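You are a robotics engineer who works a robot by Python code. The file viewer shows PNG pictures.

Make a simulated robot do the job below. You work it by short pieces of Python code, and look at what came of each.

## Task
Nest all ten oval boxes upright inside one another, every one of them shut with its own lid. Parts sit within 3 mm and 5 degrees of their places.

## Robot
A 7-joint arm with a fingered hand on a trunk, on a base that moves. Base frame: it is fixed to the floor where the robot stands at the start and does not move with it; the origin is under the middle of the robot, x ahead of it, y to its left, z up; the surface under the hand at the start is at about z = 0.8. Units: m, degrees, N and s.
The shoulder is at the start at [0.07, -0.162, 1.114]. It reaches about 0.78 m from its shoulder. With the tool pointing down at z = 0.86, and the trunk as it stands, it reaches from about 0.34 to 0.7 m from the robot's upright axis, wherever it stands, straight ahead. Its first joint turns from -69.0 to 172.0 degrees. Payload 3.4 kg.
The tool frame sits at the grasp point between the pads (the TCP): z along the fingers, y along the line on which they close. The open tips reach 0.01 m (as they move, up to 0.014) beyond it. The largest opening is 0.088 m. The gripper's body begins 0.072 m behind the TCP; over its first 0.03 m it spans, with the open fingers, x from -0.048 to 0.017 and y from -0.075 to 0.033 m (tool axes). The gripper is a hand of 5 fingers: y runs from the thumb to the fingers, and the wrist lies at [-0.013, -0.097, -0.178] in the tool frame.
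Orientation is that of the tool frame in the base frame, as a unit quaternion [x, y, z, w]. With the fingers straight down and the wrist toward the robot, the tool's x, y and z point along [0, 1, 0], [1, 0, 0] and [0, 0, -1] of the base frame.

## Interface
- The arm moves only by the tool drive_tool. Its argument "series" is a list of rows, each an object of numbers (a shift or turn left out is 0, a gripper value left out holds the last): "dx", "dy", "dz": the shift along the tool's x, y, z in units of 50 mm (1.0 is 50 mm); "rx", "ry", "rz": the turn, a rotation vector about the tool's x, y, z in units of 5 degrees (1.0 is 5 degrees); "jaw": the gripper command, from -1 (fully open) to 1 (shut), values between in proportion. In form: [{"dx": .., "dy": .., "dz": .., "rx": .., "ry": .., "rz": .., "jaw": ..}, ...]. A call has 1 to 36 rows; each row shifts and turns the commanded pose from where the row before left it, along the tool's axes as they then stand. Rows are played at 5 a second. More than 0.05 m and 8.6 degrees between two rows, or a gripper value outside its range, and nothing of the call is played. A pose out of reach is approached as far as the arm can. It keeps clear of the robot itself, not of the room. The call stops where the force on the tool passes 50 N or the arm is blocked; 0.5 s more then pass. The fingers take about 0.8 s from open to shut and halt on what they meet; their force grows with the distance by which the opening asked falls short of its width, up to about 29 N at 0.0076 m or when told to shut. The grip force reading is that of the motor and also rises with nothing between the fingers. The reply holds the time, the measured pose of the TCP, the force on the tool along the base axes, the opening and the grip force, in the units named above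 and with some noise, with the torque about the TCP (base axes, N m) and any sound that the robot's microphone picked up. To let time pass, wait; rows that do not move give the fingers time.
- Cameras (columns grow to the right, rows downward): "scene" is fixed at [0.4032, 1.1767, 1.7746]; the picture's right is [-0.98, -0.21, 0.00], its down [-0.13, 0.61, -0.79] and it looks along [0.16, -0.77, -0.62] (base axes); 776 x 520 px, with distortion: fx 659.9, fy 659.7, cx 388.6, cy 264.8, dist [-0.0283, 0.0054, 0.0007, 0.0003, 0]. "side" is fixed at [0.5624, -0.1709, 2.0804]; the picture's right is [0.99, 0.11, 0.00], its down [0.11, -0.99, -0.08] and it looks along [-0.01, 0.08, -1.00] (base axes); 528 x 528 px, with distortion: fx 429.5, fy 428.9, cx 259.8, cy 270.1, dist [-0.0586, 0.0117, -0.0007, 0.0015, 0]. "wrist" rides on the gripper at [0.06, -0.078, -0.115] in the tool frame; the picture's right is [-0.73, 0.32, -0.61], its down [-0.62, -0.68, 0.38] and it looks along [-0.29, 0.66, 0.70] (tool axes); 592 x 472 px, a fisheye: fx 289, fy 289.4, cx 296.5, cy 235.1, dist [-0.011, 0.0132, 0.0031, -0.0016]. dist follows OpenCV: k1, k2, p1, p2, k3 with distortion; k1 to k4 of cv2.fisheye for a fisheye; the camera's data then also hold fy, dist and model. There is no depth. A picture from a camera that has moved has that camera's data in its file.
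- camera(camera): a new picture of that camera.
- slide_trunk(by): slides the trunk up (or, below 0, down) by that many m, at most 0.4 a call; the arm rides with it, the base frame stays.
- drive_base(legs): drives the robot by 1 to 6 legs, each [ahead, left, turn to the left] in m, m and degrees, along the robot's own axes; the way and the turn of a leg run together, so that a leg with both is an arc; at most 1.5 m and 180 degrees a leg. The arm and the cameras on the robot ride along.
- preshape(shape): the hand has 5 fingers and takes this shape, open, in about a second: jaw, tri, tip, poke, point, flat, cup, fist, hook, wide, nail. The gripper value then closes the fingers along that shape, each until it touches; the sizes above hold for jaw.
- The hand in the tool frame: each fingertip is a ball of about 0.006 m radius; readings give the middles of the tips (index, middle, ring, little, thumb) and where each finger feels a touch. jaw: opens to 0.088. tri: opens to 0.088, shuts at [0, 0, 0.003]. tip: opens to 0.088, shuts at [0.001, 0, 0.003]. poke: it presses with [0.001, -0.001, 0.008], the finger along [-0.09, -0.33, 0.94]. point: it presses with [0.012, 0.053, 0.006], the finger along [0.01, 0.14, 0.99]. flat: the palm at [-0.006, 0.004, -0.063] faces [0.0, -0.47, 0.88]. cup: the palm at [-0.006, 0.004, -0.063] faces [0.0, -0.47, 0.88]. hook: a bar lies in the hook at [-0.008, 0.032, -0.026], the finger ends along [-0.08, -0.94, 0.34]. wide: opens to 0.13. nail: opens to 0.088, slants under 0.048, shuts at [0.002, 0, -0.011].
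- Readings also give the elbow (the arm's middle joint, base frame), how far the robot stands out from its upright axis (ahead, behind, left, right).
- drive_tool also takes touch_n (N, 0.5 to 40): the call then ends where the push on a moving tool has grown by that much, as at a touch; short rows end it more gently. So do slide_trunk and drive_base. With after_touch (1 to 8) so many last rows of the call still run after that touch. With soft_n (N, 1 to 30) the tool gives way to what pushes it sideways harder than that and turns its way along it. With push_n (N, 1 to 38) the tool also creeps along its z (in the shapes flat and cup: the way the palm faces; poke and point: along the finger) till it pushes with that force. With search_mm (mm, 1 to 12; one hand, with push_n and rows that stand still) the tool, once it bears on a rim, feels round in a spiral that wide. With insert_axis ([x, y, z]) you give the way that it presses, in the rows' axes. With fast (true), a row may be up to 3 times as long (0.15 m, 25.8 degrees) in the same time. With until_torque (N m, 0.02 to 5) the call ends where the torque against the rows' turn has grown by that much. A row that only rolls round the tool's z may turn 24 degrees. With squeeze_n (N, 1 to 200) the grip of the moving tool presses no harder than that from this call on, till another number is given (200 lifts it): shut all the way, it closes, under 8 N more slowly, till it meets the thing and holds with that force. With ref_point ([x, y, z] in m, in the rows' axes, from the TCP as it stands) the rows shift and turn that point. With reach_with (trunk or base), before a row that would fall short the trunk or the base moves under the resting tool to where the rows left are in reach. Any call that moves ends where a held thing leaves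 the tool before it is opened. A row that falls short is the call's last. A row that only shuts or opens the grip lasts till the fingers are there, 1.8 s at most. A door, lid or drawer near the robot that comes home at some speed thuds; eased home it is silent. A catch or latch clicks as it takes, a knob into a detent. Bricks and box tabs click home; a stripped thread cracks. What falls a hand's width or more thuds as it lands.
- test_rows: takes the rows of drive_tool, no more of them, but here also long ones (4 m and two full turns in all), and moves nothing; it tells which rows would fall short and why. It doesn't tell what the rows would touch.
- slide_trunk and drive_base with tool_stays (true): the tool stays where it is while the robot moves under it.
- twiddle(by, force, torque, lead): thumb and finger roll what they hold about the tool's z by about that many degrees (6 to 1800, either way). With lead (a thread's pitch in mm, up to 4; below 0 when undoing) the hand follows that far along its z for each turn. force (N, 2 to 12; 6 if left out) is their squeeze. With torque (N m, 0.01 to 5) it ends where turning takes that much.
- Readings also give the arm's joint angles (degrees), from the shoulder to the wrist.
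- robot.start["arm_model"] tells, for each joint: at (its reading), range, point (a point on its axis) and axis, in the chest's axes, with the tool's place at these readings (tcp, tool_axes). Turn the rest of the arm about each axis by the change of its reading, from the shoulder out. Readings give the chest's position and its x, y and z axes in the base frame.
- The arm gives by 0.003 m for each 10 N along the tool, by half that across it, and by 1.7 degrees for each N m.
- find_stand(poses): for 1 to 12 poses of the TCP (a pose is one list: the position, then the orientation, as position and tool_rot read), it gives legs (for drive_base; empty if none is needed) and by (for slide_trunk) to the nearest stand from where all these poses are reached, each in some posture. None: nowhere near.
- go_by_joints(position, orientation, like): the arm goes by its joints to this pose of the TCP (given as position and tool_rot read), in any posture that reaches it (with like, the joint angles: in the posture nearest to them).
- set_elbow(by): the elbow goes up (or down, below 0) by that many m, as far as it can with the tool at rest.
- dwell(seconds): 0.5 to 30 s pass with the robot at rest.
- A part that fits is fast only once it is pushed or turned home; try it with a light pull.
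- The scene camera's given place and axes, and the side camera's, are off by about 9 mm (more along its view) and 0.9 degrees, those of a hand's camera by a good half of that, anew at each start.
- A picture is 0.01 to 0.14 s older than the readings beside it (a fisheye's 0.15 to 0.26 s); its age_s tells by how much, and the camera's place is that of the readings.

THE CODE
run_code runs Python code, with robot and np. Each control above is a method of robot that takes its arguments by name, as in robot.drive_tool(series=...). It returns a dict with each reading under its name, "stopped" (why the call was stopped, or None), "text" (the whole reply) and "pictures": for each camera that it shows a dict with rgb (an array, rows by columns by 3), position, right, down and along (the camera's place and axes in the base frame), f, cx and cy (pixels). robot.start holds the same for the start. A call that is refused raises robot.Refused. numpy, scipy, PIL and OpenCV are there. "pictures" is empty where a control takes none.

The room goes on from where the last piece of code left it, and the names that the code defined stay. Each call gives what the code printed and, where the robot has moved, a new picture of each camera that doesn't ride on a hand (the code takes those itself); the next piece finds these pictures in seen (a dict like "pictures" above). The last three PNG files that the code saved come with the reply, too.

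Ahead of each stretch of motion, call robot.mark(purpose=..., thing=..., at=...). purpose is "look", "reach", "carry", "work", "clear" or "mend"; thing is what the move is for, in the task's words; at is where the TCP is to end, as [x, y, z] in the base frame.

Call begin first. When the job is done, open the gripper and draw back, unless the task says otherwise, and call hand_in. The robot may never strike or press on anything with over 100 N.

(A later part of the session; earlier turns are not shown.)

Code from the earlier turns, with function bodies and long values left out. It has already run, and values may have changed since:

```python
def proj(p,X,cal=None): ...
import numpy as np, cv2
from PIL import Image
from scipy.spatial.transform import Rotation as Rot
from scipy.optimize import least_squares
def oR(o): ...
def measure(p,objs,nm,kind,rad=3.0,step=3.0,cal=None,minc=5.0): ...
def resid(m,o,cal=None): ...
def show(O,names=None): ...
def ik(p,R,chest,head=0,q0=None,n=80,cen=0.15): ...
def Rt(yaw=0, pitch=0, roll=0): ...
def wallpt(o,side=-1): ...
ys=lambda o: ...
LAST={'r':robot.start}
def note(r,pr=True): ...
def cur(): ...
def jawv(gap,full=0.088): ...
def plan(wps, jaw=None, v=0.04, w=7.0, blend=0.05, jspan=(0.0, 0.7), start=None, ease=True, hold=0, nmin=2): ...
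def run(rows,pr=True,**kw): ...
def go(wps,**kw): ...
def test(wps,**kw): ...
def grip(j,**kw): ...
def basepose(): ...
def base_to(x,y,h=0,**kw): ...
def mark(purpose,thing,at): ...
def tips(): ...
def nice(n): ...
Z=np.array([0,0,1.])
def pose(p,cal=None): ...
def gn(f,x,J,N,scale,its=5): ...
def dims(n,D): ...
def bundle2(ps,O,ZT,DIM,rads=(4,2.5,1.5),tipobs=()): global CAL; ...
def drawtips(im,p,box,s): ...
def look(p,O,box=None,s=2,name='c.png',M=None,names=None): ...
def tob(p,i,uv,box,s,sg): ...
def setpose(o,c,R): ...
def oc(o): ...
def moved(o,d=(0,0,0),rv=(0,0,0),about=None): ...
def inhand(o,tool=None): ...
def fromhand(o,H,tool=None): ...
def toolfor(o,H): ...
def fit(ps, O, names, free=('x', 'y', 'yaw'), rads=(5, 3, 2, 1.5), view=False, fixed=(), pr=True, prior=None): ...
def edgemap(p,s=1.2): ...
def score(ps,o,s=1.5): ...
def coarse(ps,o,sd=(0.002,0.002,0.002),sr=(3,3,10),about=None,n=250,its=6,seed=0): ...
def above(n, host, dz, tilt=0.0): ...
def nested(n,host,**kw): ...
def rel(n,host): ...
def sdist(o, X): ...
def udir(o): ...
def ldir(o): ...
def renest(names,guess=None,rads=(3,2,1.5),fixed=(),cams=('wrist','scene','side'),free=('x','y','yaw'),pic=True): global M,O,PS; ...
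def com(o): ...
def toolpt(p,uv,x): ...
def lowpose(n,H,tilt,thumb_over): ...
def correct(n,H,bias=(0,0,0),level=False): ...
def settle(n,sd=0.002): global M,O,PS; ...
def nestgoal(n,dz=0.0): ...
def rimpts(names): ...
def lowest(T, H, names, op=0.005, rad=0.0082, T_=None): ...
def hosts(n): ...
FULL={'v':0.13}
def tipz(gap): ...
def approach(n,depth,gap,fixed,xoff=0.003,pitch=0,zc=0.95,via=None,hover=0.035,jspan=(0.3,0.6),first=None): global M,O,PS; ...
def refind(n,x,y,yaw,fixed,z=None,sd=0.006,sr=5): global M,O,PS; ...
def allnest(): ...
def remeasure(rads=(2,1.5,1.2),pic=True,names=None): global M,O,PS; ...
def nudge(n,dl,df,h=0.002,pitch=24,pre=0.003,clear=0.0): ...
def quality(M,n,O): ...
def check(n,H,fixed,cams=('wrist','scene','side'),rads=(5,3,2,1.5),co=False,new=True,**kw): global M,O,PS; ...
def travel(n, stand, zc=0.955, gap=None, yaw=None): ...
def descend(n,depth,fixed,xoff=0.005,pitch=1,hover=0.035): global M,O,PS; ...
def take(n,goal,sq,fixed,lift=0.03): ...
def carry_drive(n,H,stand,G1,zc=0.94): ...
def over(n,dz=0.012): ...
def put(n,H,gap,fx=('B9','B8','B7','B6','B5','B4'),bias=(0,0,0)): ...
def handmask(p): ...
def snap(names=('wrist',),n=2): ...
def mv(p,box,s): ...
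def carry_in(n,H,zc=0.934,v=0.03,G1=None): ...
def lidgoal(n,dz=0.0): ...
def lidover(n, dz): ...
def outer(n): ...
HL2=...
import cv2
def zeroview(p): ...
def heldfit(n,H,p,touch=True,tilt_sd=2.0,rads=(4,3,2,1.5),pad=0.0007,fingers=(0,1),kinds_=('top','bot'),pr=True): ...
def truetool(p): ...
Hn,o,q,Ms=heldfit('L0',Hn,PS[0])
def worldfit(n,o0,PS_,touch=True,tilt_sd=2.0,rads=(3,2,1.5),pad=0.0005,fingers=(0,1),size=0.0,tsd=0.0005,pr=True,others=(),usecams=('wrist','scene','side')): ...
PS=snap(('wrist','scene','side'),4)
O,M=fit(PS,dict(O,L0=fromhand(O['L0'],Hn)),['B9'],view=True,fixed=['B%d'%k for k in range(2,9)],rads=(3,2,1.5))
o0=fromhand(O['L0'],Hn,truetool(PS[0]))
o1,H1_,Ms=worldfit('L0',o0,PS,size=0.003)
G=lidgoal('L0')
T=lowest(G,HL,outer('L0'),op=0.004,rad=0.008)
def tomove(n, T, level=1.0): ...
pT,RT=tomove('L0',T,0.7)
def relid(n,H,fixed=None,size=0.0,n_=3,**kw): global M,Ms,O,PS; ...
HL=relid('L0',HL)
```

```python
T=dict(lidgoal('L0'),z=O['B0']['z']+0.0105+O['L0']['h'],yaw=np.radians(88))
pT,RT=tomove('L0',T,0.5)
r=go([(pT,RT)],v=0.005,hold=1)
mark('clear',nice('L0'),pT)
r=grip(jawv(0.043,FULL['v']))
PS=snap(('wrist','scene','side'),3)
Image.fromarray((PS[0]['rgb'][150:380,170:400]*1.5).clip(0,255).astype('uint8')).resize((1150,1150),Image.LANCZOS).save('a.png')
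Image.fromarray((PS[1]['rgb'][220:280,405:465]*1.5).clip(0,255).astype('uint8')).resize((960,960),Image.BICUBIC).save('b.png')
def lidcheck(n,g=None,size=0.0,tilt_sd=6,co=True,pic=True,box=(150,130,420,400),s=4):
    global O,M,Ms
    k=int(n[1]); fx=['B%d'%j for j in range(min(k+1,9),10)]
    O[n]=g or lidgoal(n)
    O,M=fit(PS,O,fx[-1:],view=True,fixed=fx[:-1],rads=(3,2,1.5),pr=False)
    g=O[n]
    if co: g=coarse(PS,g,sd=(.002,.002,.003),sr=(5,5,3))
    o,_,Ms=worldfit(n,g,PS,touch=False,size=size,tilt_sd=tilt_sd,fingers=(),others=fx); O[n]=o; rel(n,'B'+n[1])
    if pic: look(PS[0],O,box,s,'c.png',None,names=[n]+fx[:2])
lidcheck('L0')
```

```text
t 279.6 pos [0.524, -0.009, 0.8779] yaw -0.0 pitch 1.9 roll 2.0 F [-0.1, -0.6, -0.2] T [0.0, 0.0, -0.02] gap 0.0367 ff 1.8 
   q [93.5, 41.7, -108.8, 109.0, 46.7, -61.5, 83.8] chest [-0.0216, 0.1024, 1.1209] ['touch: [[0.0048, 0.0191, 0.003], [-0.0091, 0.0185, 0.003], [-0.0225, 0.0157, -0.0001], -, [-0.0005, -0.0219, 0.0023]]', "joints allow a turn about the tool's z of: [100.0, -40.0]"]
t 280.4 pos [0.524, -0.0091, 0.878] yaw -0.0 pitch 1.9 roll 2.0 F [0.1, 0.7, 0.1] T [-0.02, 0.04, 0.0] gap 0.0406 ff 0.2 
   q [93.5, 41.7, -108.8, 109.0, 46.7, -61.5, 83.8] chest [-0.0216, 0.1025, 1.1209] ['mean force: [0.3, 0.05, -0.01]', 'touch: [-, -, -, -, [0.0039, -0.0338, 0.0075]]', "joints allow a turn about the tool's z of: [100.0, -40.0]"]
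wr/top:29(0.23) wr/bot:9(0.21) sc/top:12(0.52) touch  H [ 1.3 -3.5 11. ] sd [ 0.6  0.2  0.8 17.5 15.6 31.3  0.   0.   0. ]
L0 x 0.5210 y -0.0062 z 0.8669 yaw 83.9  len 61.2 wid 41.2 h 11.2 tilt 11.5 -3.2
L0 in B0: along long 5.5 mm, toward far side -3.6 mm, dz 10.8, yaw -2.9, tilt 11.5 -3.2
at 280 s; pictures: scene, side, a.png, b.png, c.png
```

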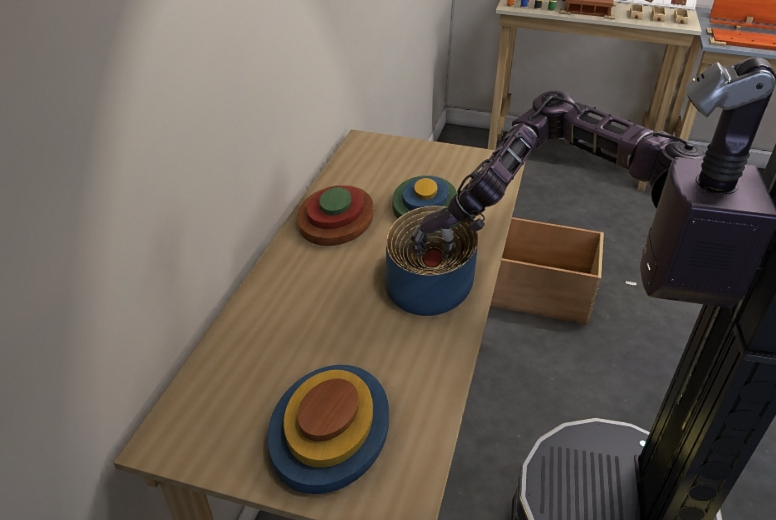

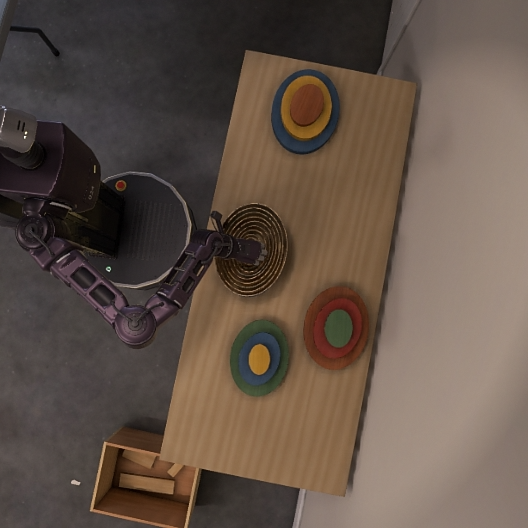

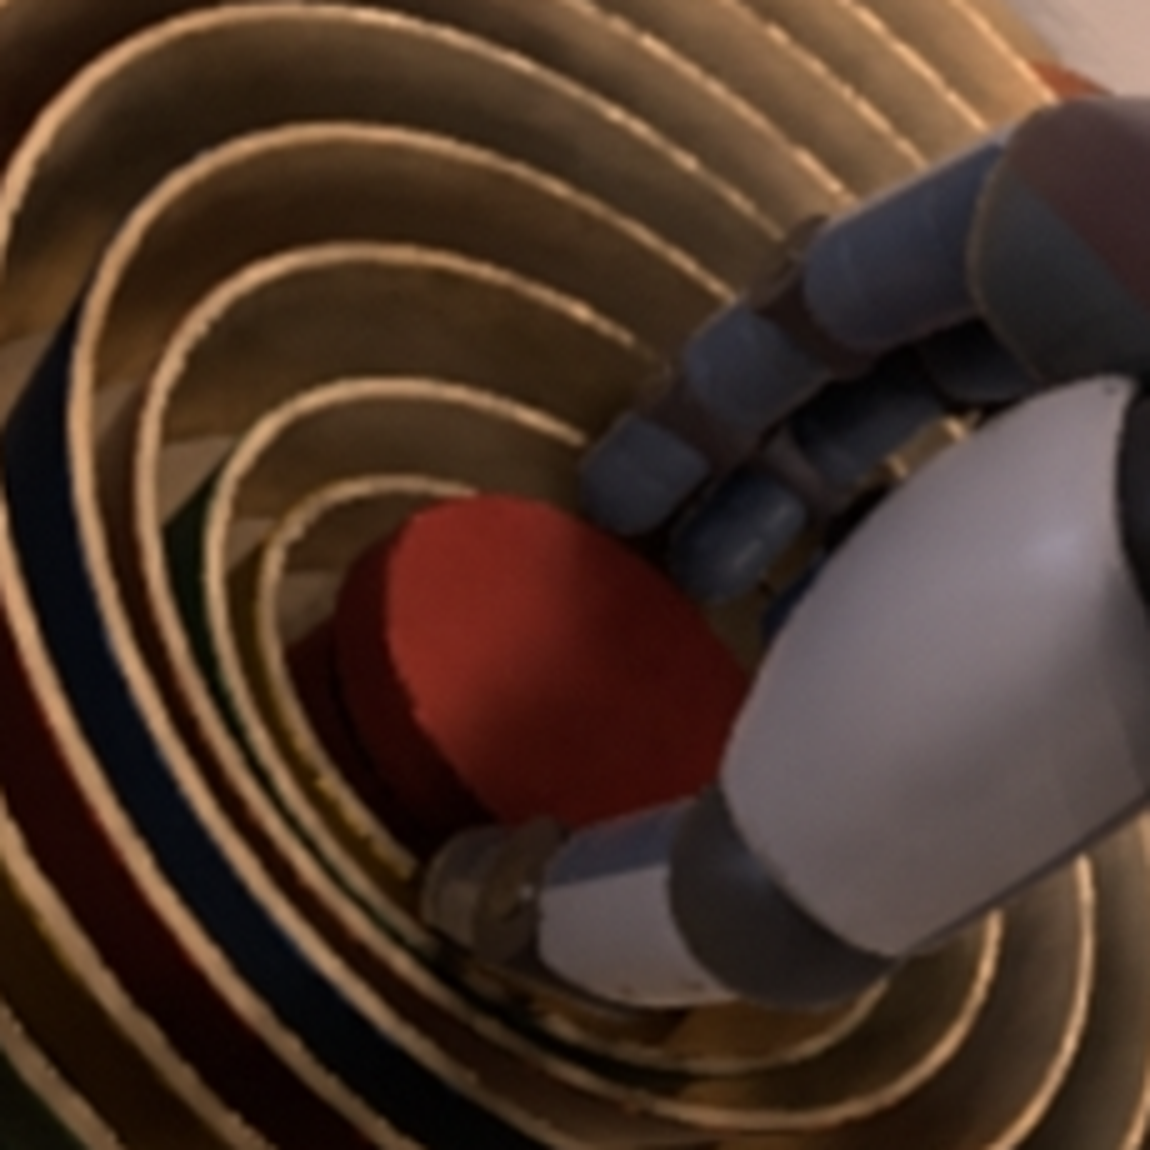

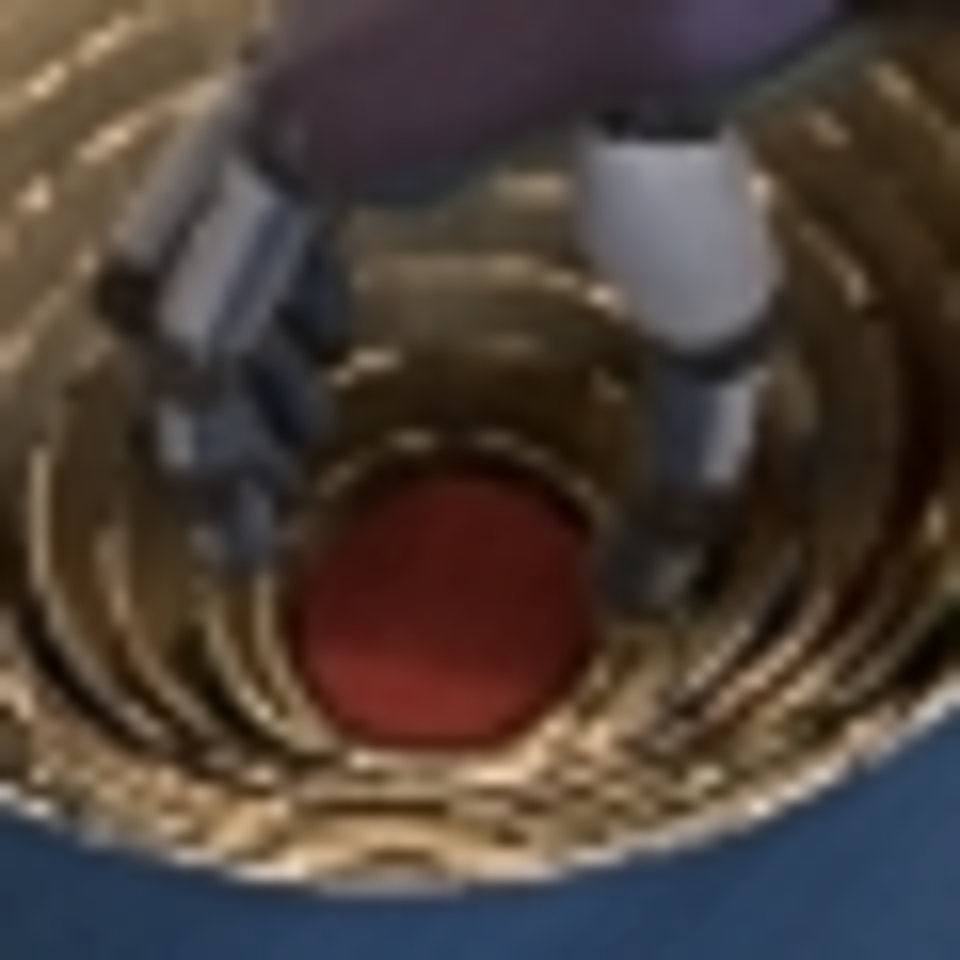

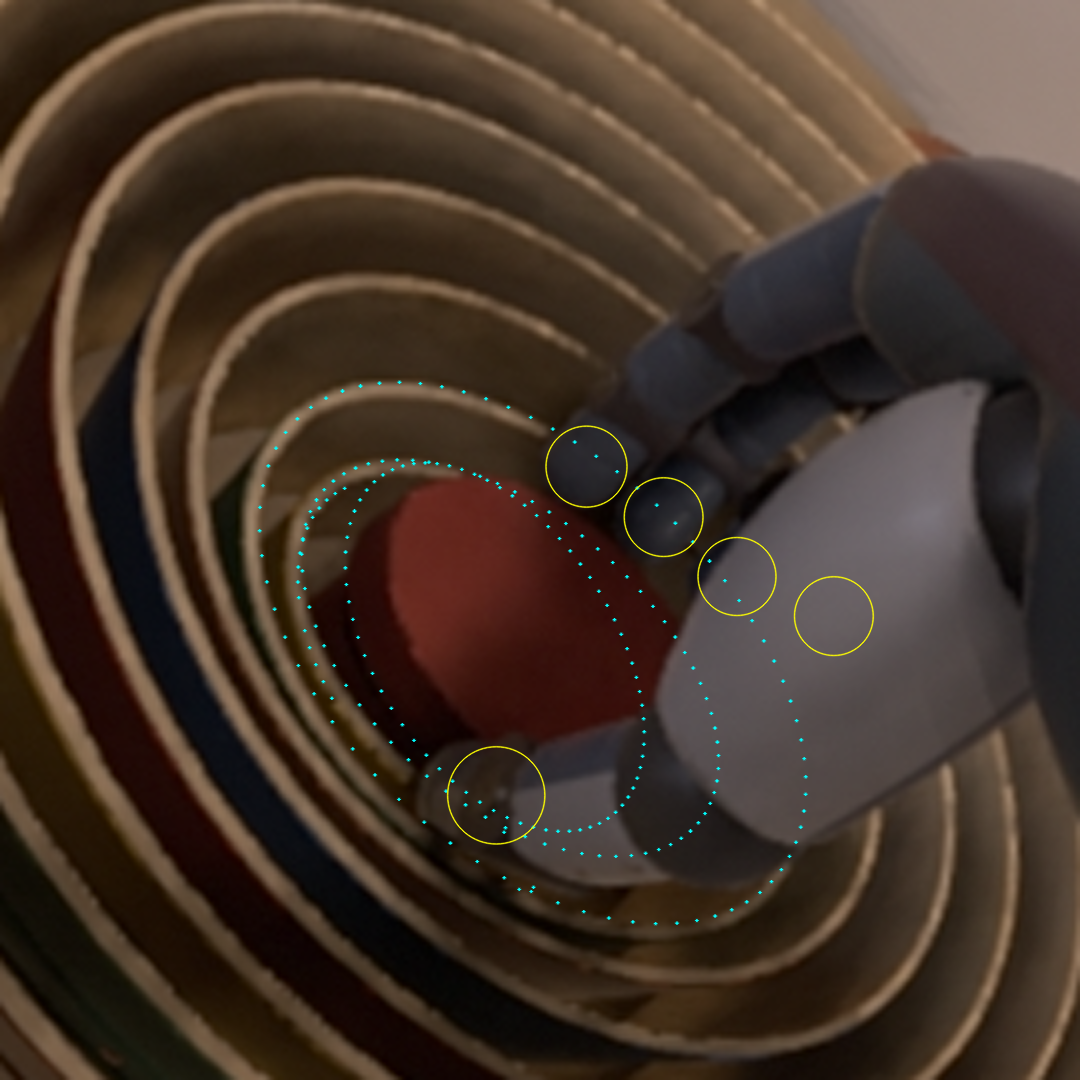

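```python
O['L0']=dict(lidgoal('L0'),z=O['B0']['z']+0.009)
O,M=fit(PS,O,['B1','B2','B3'],view=True,fixed=['B%d'%j for j in range(4,10)],rads=(4,3,2,1.5))
for k in (1,2,3): rel('B%d'%k,'B%d'%(k+1))
fx=['B%d'%j for j in range(1,10)]
for dz in (0.003,0.007,0.011):
    g=dict(lidgoal('L0'),z=O['B0']['z']+dz); g['x']-=0.0015
    o,_,Ms=worldfit('L0',g,PS,touch=False,tilt_sd=6,fingers=(),others=fx,rads=(4,3,2,1.5))
    print((o['z']-O['B0']['z'])*1000)
O['L0']=o
look(PS[0],O,(170,150,400,380),5,'c.png',Ms,names=['L0','B1','B2']);
look(PS[1],O,(405,220,465,280),16,'b.png',Ms,names=['L0','B1']);
```

```text
wr/B1/rim:41(0.10) wr/B2/rim:85(0.10) wr/B3/rim:104(0.12) sc/B1/rim:5(0.09) sc/B2/rim:17(0.28) sc/B3/rim:13(0.27) si/B2/rim:6(0.11) si/B3/rim:25(0.22)
B1 x 0.5230 y -0.0110 z 0.8625 yaw 89.4  len 78.7 wid 52.2 h 29.5 tilt 0.0 0.0
B2 x 0.5237 y -0.0134 z 0.8688 yaw 89.2  len 101.6 wid 70.6 h 40.0 tilt 0.0 0.0
B3 x 0.5266 y -0.0124 z 0.8751 yaw 87.1  len 124.5 wid 89.1 h 50.5 tilt 0.0 0.0
view [array([-0.9, -1. , -0.2, -1.5, -0.3, -2.8])]
B1 in B2: along long 2.4 mm, toward far side -0.7 mm, dz -6.3, yaw 0.2, tilt 0.0 0.0
B2 in B3: along long -1.1 mm, toward far side -2.9 mm, dz -6.3, yaw 2.1, tilt 0.0 0.0
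B3 in B4: along long 0.5 mm, toward far side -1.2 mm, dz -6.3, yaw 3.5, tilt 0.0 0.0
wr/top:17(0.14) sc/top:19(0.14) touch  H [-4.  -0.8 22.3] sd [ 0.6  0.3  1.1 38.8 22.6 46.   0.   0.   0. ]
L0 x 0.5240 y -0.0112 z 0.8555 yaw 81.9  len 61.2 wid 41.2 h 11.2 tilt -9.1 -2.1
-0.6307123949468307
wr/top:24(0.12) wr/bot:19(0.35) sc/top:13(0.46) touch  H [-3.  -0.1 13. ] sd [ 0.4  0.2  0.7 16.1 16.9 26.   0.   0.   0. ]
L0 x 0.5244 y -0.0105 z 0.8649 yaw 91.8  len 61.2 wid 41.2 h 11.2 tilt 2.4 -9.5
8.75297756629012
wr/top:10(0.48) wr/bot:22(0.27) sc/top:11(0.31) touch  H [-2.3  0.2 12. ] sd [ 0.5  0.3  0.9 17.6 37.1 32.6  0.   0.   0. ]
L0 x 0.5246 y -0.0098 z 0.8659 yaw 93.0  len 61.2 wid 41.2 h 11.2 tilt 0.6 4.2
9.822056371553867
at 280 s; pictures: c.png, b.png
```

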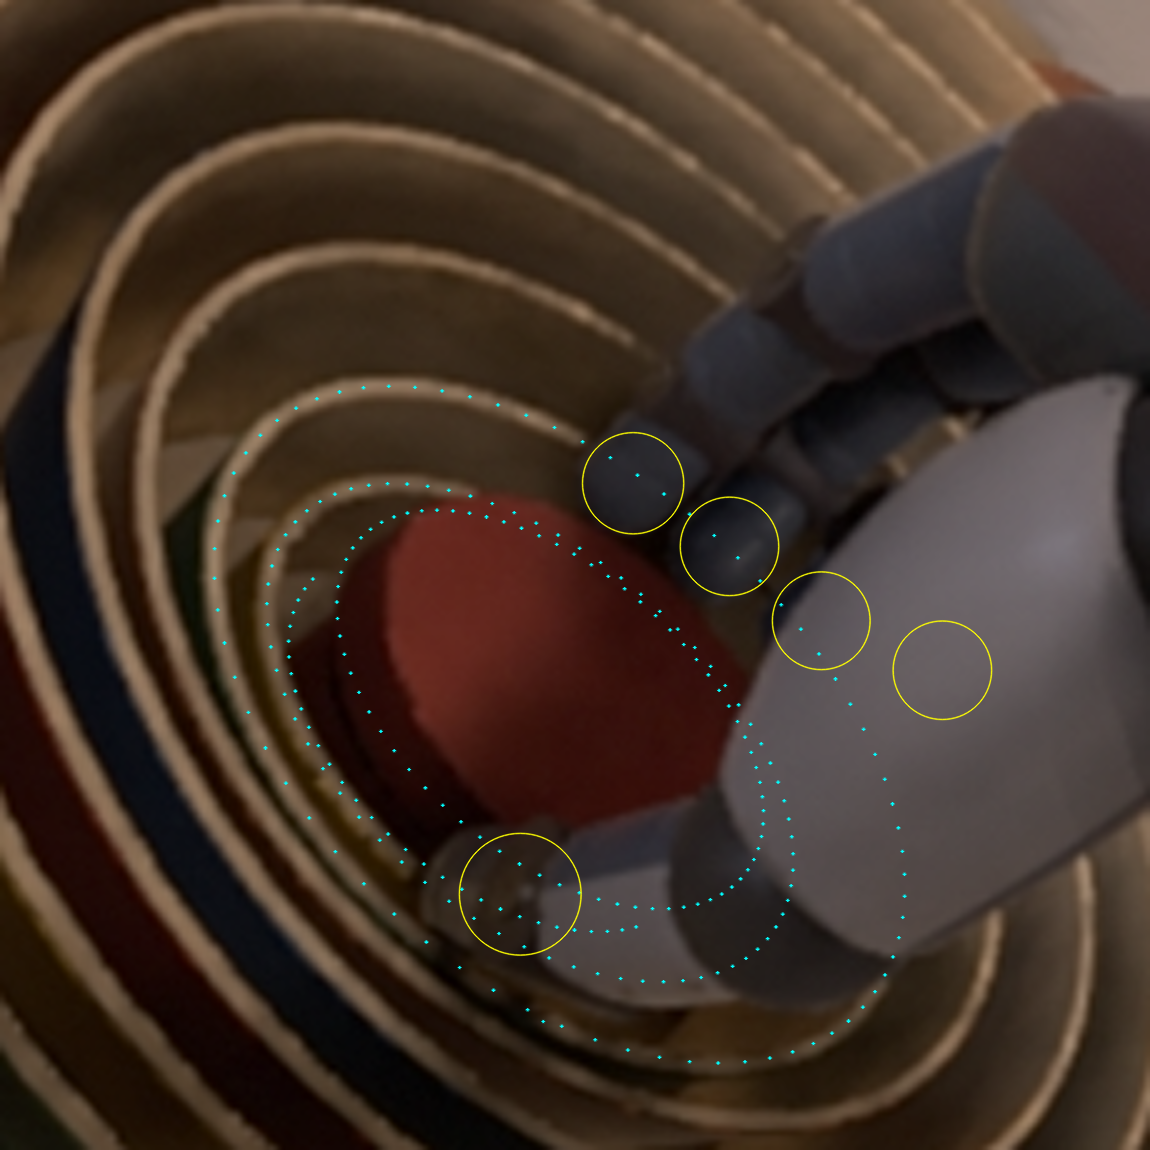

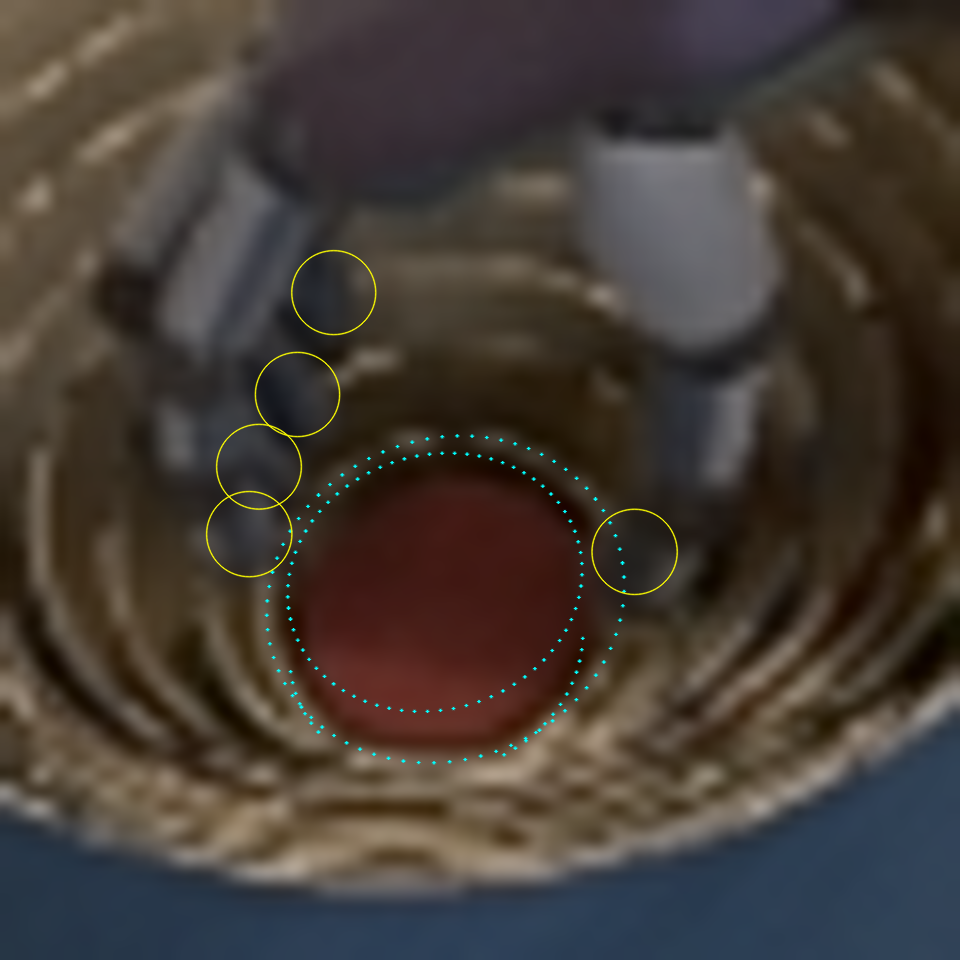

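```python
print(PS[0]['age_s'])
r=robot.dwell(seconds=0.5); note(r)
PS=snap(('wrist','scene','side'),3); print(PS[0]['age_s'])
Image.fromarray((PS[0]['rgb'][150:380,170:400]*1.5).clip(0,255).astype('uint8')).resize((1150,1150),Image.LANCZOS).save('a.png')
O['L0']=dict(lidgoal('L0'),z=O['B0']['z']+0.003)
O,M=fit(PS,O,['B1','B2','B3'],view=True,fixed=['B%d'%j for j in range(4,10)],rads=(4,3,2,1.5))
for k in (1,2,3): rel('B%d'%k,'B%d'%(k+1))
for dz in (0.008,0.003):
    g=dict(lidgoal('L0'),z=O['B0']['z']+dz); g['x']-=0.0015
    o,_,Ms=worldfit('L0',g,PS,touch=False,tilt_sd=6,fingers=(),others=fx,rads=(4,3,2,1.5))
    print((o['z']-O['B0']['z'])*1000)
O['L0']=o
look(PS[0],O,(170,150,400,380),5,'c.png',Ms,names=['L0','B1','B2']);
look(PS[1],O,(405,220,465,280),16,'b.png',Ms,names=['L0','B1']);
```

```text
0.208
t 280.9 pos [0.5241, -0.009, 0.878] yaw -0.0 pitch 1.9 roll 2.0 F [0.7, -0.3, 0.2] T [-0.01, -0.02, 0.01] gap 0.0413 ff 0.0 
   q [93.5, 41.7, -108.8, 109.0, 46.7, -61.5, 83.8] chest [-0.0216, 0.1025, 1.1209] ['mean force: [0.46, -0.4, 0.05]', 'touch: [[0.0102, 0.0288, 0.0086], -, -, -, [0.0039, -0.0341, 0.007]]']
0.183
wr/B1/rim:61(0.05) wr/B2/rim:84(0.12) wr/B3/rim:104(0.16) sc/B1/rim:12(0.19) sc/B2/rim:13(0.25) sc/B3/rim:15(0.30) si/B2/rim:6(0.11) si/B3/rim:26(0.25)
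B1 x 0.5227 y -0.0109 z 0.8625 yaw 90.4  len 78.7 wid 52.2 h 29.5 tilt 0.0 0.0
B2 x 0.5232 y -0.0133 z 0.8688 yaw 89.7  len 101.6 wid 70.6 h 40.0 tilt 0.0 0.0
B3 x 0.5264 y -0.0124 z 0.8751 yaw 87.3  len 124.5 wid 89.1 h 50.5 tilt 0.0 0.0
view [array([-0.9, -0.9, -0.2, -1.4, -0.4, -2.9])]
B1 in B2: along long 2.3 mm, toward far side -0.5 mm, dz -6.3, yaw 0.8, tilt 0.0 0.0
B2 in B3: along long -1.0 mm, toward far side -3.2 mm, dz -6.3, yaw 2.4, tilt 0.0 0.0
B3 in B4: along long 0.5 mm, toward far side -1.4 mm, dz -6.3, yaw 3.7, tilt 0.0 0.0
wr/top:25(0.52) wr/bot:25(0.27) sc/top:19(0.17) sc/bot:6(0.75) touch  H [-1.  -2.1  7.9] sd [ 0.3  0.2  0.5 12.6 15.9 27.   0.   0.   0. ]
L0 x 0.5223 y -0.0085 z 0.8699 yaw 99.1  len 61.2 wid 41.2 h 11.2 tilt 6.2 6.5
13.770492153109991
wr/top:54(0.35) wr/bot:3(0.77) sc/top:13(0.43) touch  H [-4.4 -2.5 19.8] sd [ 0.5  0.2  0.8 21.  11.7 23.1  0.   0.   0. ]
L0 x 0.5223 y -0.0115 z 0.8579 yaw 79.0  len 61.2 wid 41.2 h 11.2 tilt -4.7 -5.3
1.7924293177995487
at 281 s; pictures: scene, side, a.png, c.png, b.png
```

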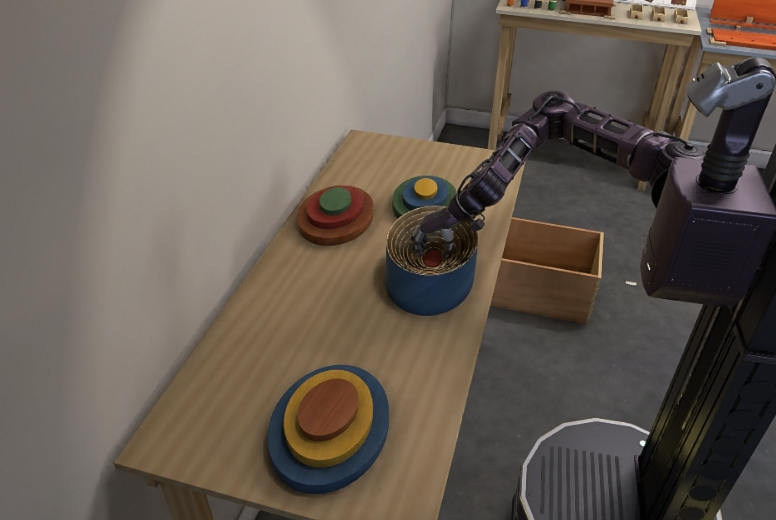

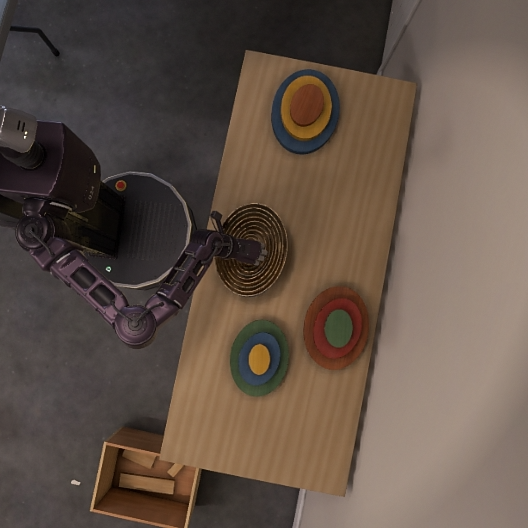

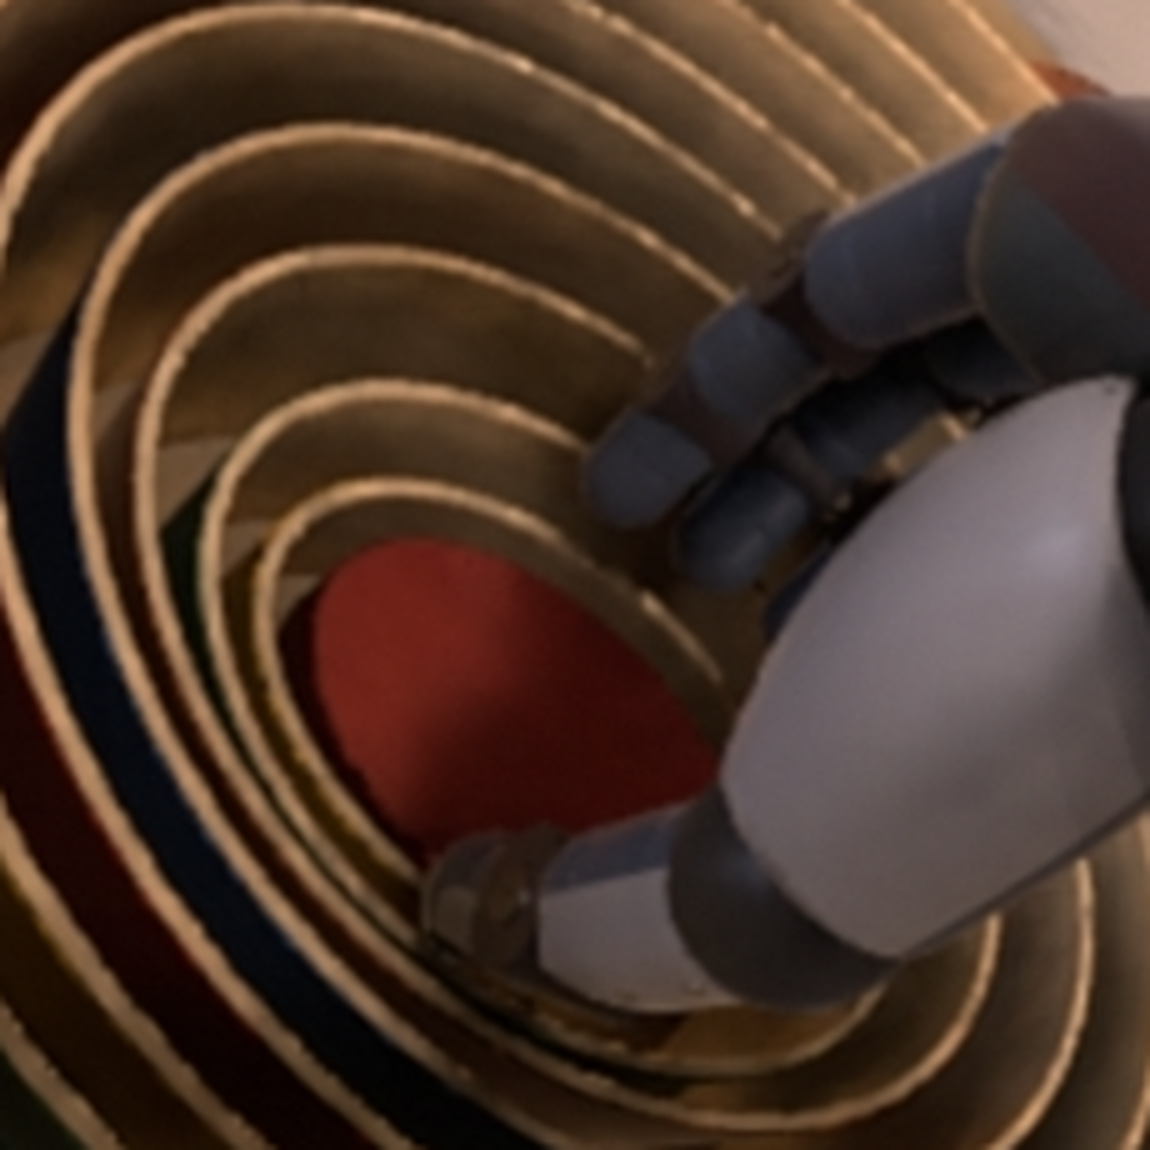

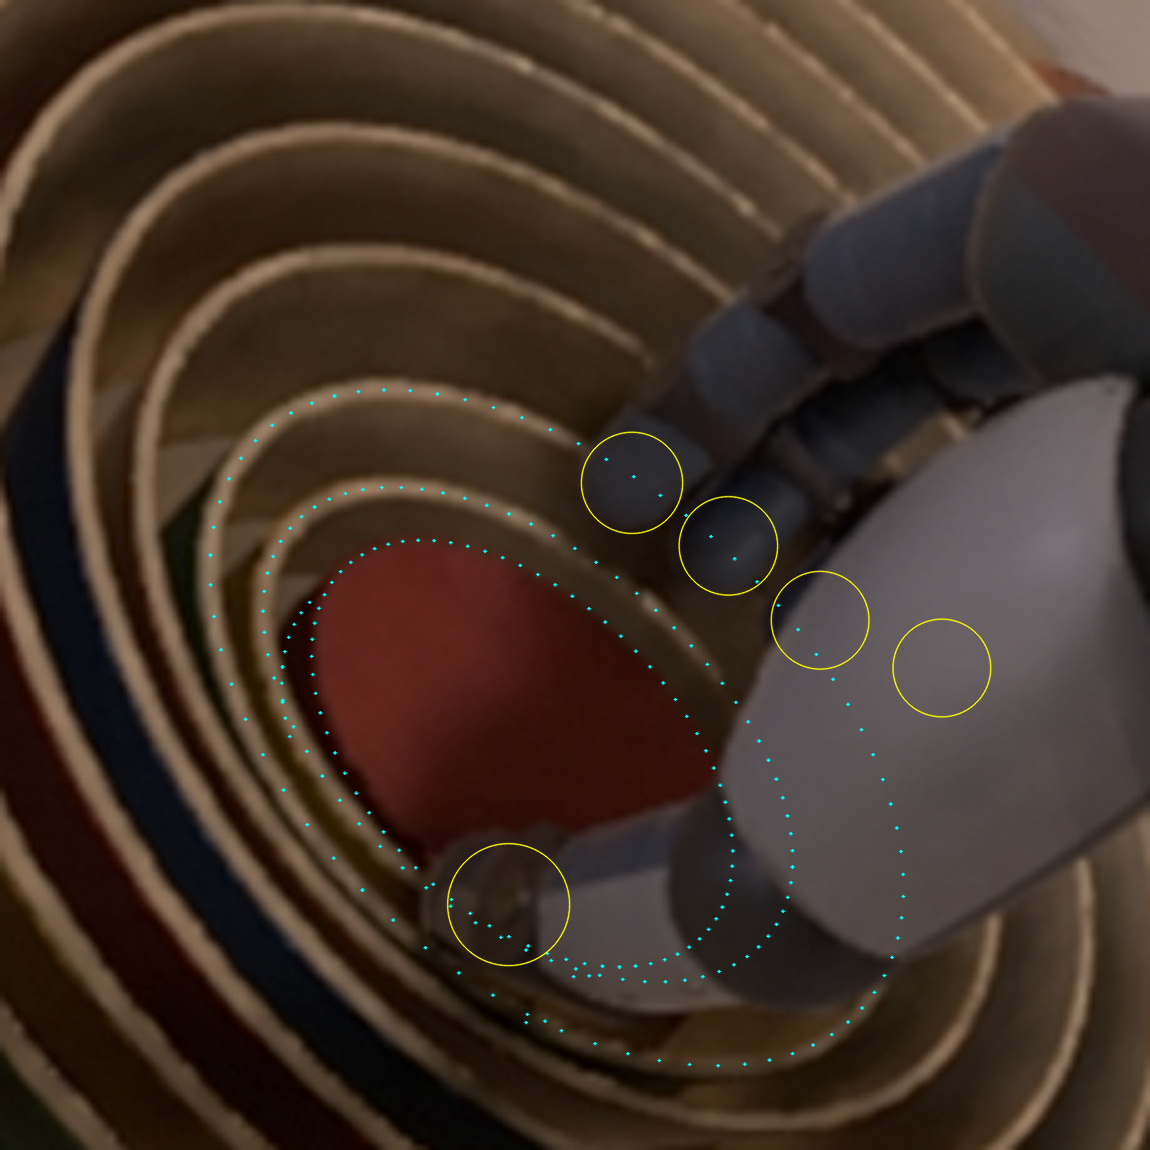

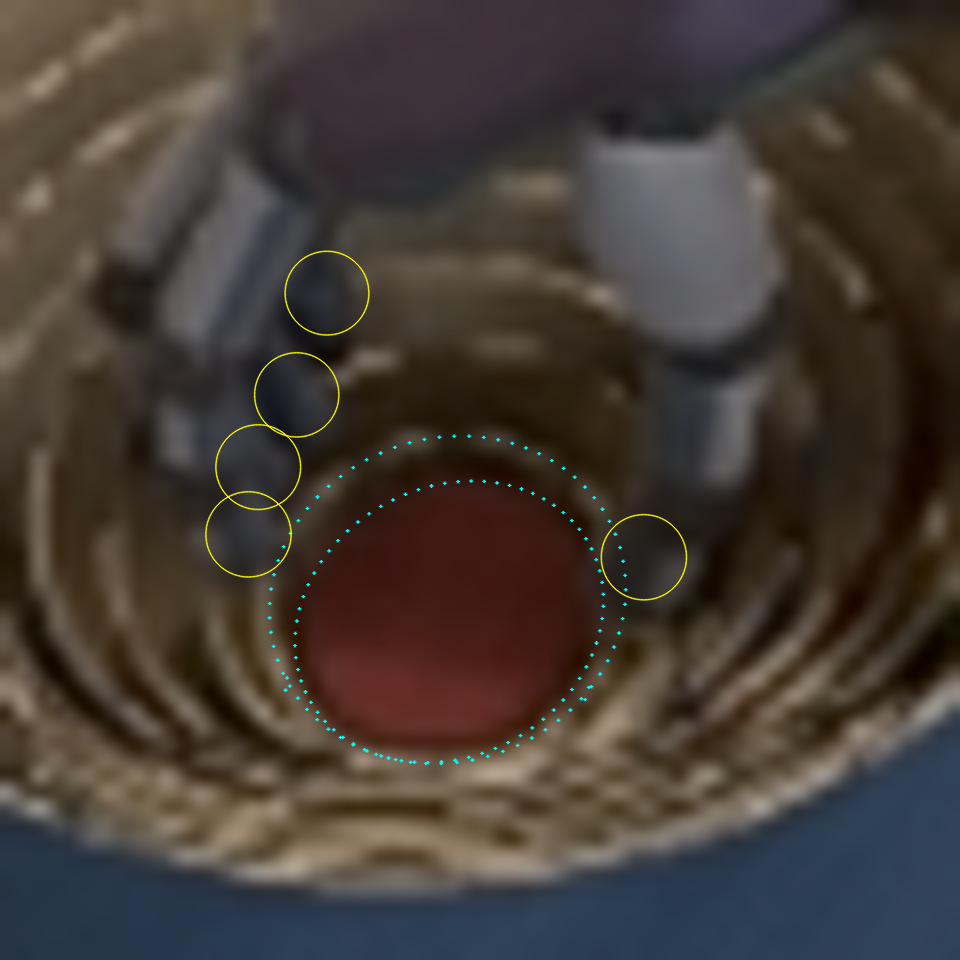

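```python
fx=['B%d'%j for j in range(1,10)]
for ts in (0.3,2,6):
  for yaw in (86,92):
    g=dict(lidgoal('L0'),z=O['B0']['z']+0.003,x=0.5225,y=-0.0115,yaw=np.radians(yaw))
    o,_,Ms=worldfit('L0',g,PS,touch=False,tilt_sd=ts,fingers=(0,1),others=fx,rads=(3,2,1.5,1.5),usecams=('wrist',))
    print(ts,(o['z']-O['B0']['z'])*1000)
    if ts==0.3 and yaw==92: ob=o
O['L0']=ob
look(PS[0],O,(170,150,400,380),5,'c.png',Ms,names=['L0','B1']);
look(PS[1],O,(405,220,465,280),16,'b.png',Ms,names=['L0','B1']);
```

```text
wr/top:61(0.16) wr/bot:5(0.72) touch  H [-3.8 -1.6 18.7] sd [ 0.8  0.2  1.1  5.1  8.9 13.9  0.   0.   0. ]
L0 x 0.5231 y -0.0110 z 0.8591 yaw 88.5  len 61.2 wid 41.2 h 11.2 tilt 0.0 0.4
0.3 2.935717190932108
wr/top:55(0.19) wr/bot:22(0.41) touch  H [-2.1 -7.5 11.3] sd [ 0.2  0.1  0.4  6.5  4.7 11.   0.   0.   0. ]
L0 x 0.5170 y -0.0096 z 0.8663 yaw 82.7  len 61.2 wid 41.2 h 11.2 tilt -0.2 -0.0
0.3 10.174109509592743
wr/top:60(0.11) wr/bot:3(0.40) touch  H [-3.  -3.4 15.7] sd [ 1.2  0.4  1.7 15.7 14.4 25.8  0.   0.   0. ]
L0 x 0.5212 y -0.0103 z 0.8620 yaw 88.6  len 61.2 wid 41.2 h 11.2 tilt 0.5 1.9
2 5.8683262159181515
wr/top:57(0.15) wr/bot:4(1.08) touch  H [-2.2 -7.7 11.2] sd [ 1.   0.3  1.5 19.1 15.3 27.2  0.   0.   0. ]
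L0 x 0.5168 y -0.0096 z 0.8664 yaw 80.4  len 61.2 wid 41.2 h 11.2 tilt -1.9 -0.0
2 10.317585232679338
wr/top:60(0.11) wr/bot:3(0.29) touch  H [-2.9 -3.7 15.3] sd [ 1.2  0.4  1.7 16.6 14.6 27.2  0.   0.   0. ]
L0 x 0.5209 y -0.0102 z 0.8624 yaw 88.7  len 61.2 wid 41.2 h 11.2 tilt 0.6 2.2
6 6.27059570330224
wr/top:57(0.16) wr/bot:14(0.51) touch  H [-2.1 -7.5 11.1] sd [ 0.4  0.2  0.7 14.7 10.1 20.4  0.   0.   0. ]
L0 x 0.5169 y -0.0095 z 0.8665 yaw 83.0  len 61.2 wid 41.2 h 11.2 tilt -0.2 0.1
6 10.364076235406916
at 281 s; pictures: c.png, b.png
```

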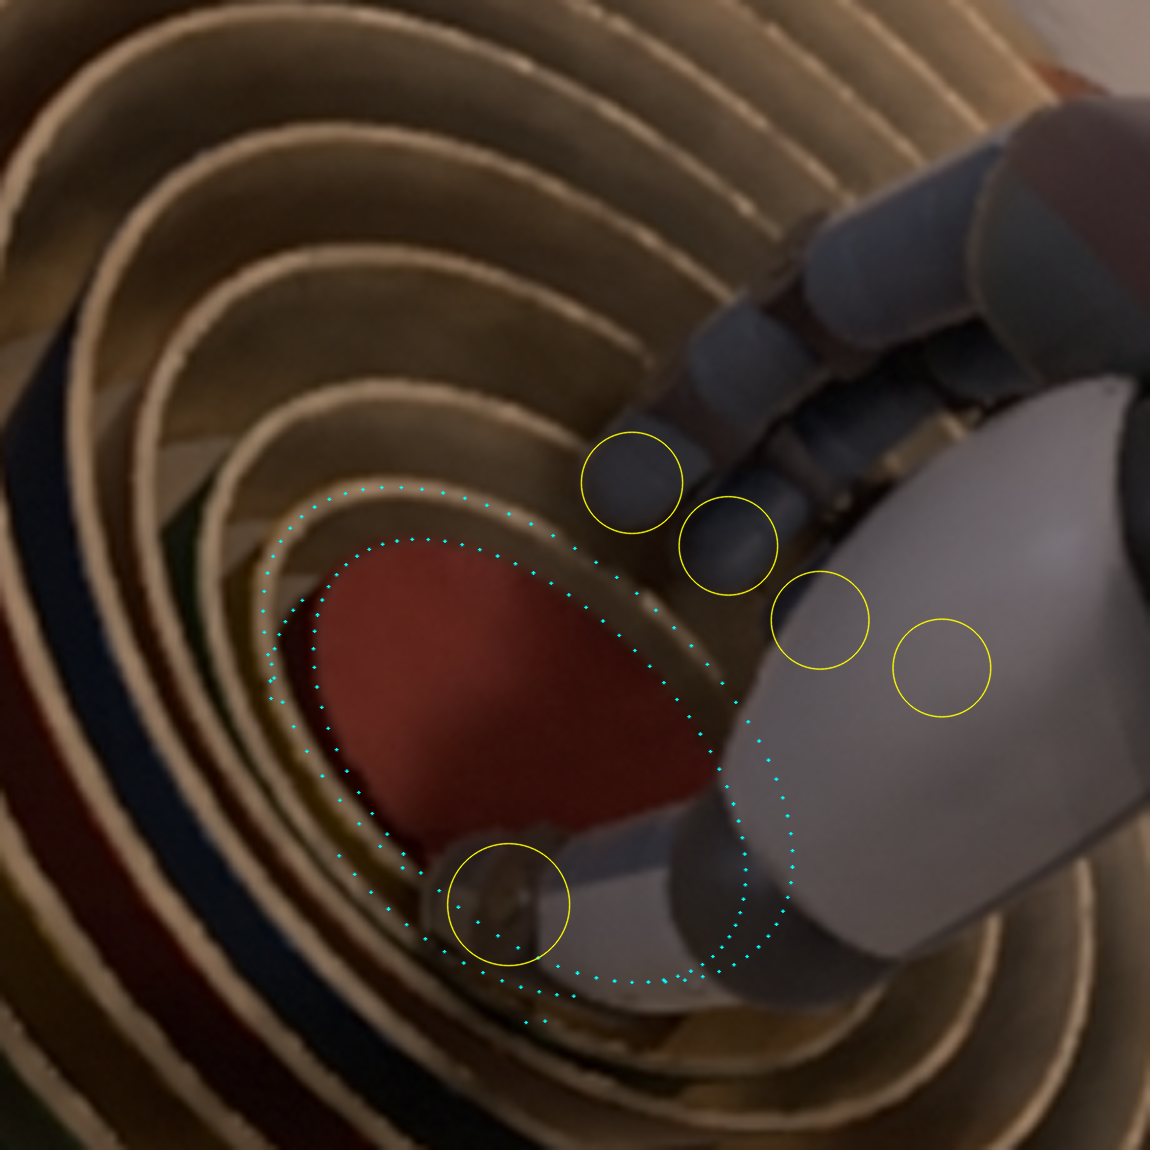

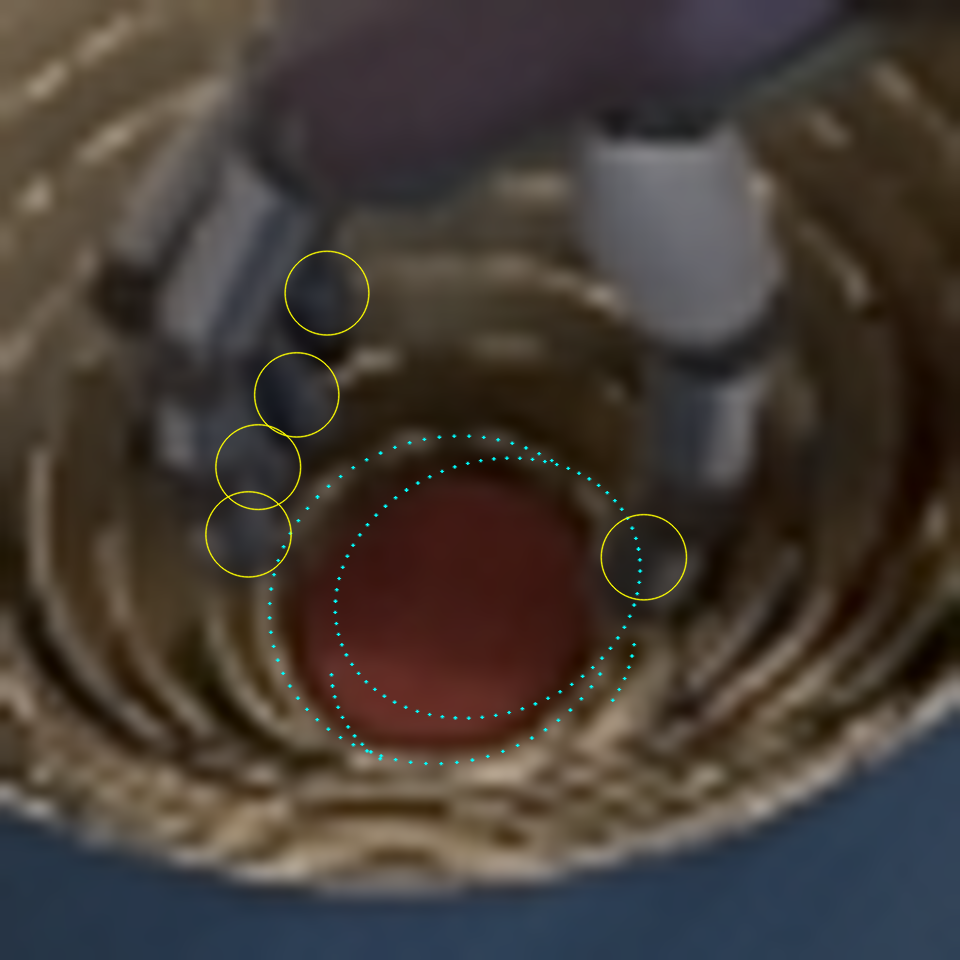

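```python
O['L0']=dict(O['L0'],x=0.5228,y=-0.011,z=O['B0']['z']+0.0032,yaw=np.radians(88.5),tx=0.,ty=0.)
O['B0'].update(x=0.5228,y=-0.011,yaw=np.radians(88.5))
R0=Rt(0,1,0); pp=np.array([0.522,-0.0045,0.876])
mark('work',nice('L0'),pp-0.008*Z)
r=go([(pp,R0)],jaw=jawv(0.010,FULL['v']),jspan=(0,0.6),v=0.004,hold=1,squeeze_n=8)
r=go([(pp-0.012*Z,R0)],v=0.003,ease=False,touch_n=3,hold=1); print(r['fingertips'])
PS=snap(('wrist','scene','side'),2)
O,M=fit(PS,O,['B1','B2','B3'],view=True,fixed=['B%d'%j for j in range(4,10)],rads=(3,2,1.5))
tp,tR=truetool(PS[0]); print([None if t is None else np.round(tp+tR@t,4) for t in r['touch']])
look(PS[0],O,(170,150,400,380),5,'c.png',M,names=['L0','B1','B2']);
```

```text
t 282.2 pos [0.5228, -0.003, 0.8753] yaw 0.0 pitch 1.1 roll 0.0 F [-0.1, 1.3, -0.4] T [0.03, 0.0, -0.02] gap 0.0088 ff 0.1 
   q [93.7, 39.8, -109.1, 108.5, 47.6, -63.9, 83.6] chest [-0.0216, 0.1025, 1.1209] ["joints allow a turn about the tool's z of: [90.0, -40.0]"]
t 283.4 pos [0.5215, -0.0041, 0.8708] yaw 0.0 pitch 1.1 roll 0.0 F [-0.1, -1.0, -0.4] T [-0.02, 0.01, 0.01] gap 0.0088 ff 0.1 STOP: stopped in row 3: the force on the tool changed by as much as was asked; the commanded pose now lies on the row's line, as far along as the tool got
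   q [93.1, 39.9, -109.1, 108.4, 47.0, -63.7, 83.8] chest [-0.0217, 0.1025, 1.1209] ["joints allow a turn about the tool's z of: [90.0, -40.0]", "stopped in row 3: the force on the tool changed by as much as was asked; the commanded pose now lies on the row's line, as far along as the tool got"]
[[0.0048, 0.011, 0.003], [-0.0083, 0.0114, 0.004], [-0.0231, 0.0117, 0.0001], [-0.0365, 0.0128, -0.0101], [0.0001, -0.0125, 0.0039]]
wr/B1/rim:68(0.10) wr/B2/rim:87(0.13) wr/B3/rim:105(0.13) sc/B1/rim:5(0.18) sc/B2/rim:11(0.47) sc/B3/rim:14(0.30) si/B2/rim:11(0.28) si/B3/rim:27(0.14)
B1 x 0.5228 y -0.0108 z 0.8625 yaw 90.6  len 78.7 wid 52.2 h 29.5 tilt 0.0 0.0
B2 x 0.5232 y -0.0132 z 0.8688 yaw 89.5  len 101.6 wid 70.6 h 40.0 tilt 0.0 0.0
B3 x 0.5265 y -0.0124 z 0.8751 yaw 87.1  len 124.5 wid 89.1 h 50.5 tilt 0.0 0.0
view [array([-0.5, -1.3, -0.5, -0.6,  1. , -2.4])]
Traceback (most recent call last):
  File "code89", line 9, in <module>
    tp,tR=truetool(PS[0]); print([None if t is None else np.round(tp+tR@t,4) for t in r['touch']])
                                                                                      ~^^^^^^^^^
KeyError: 'touch'
at 283 s; pictures: scene, side
```

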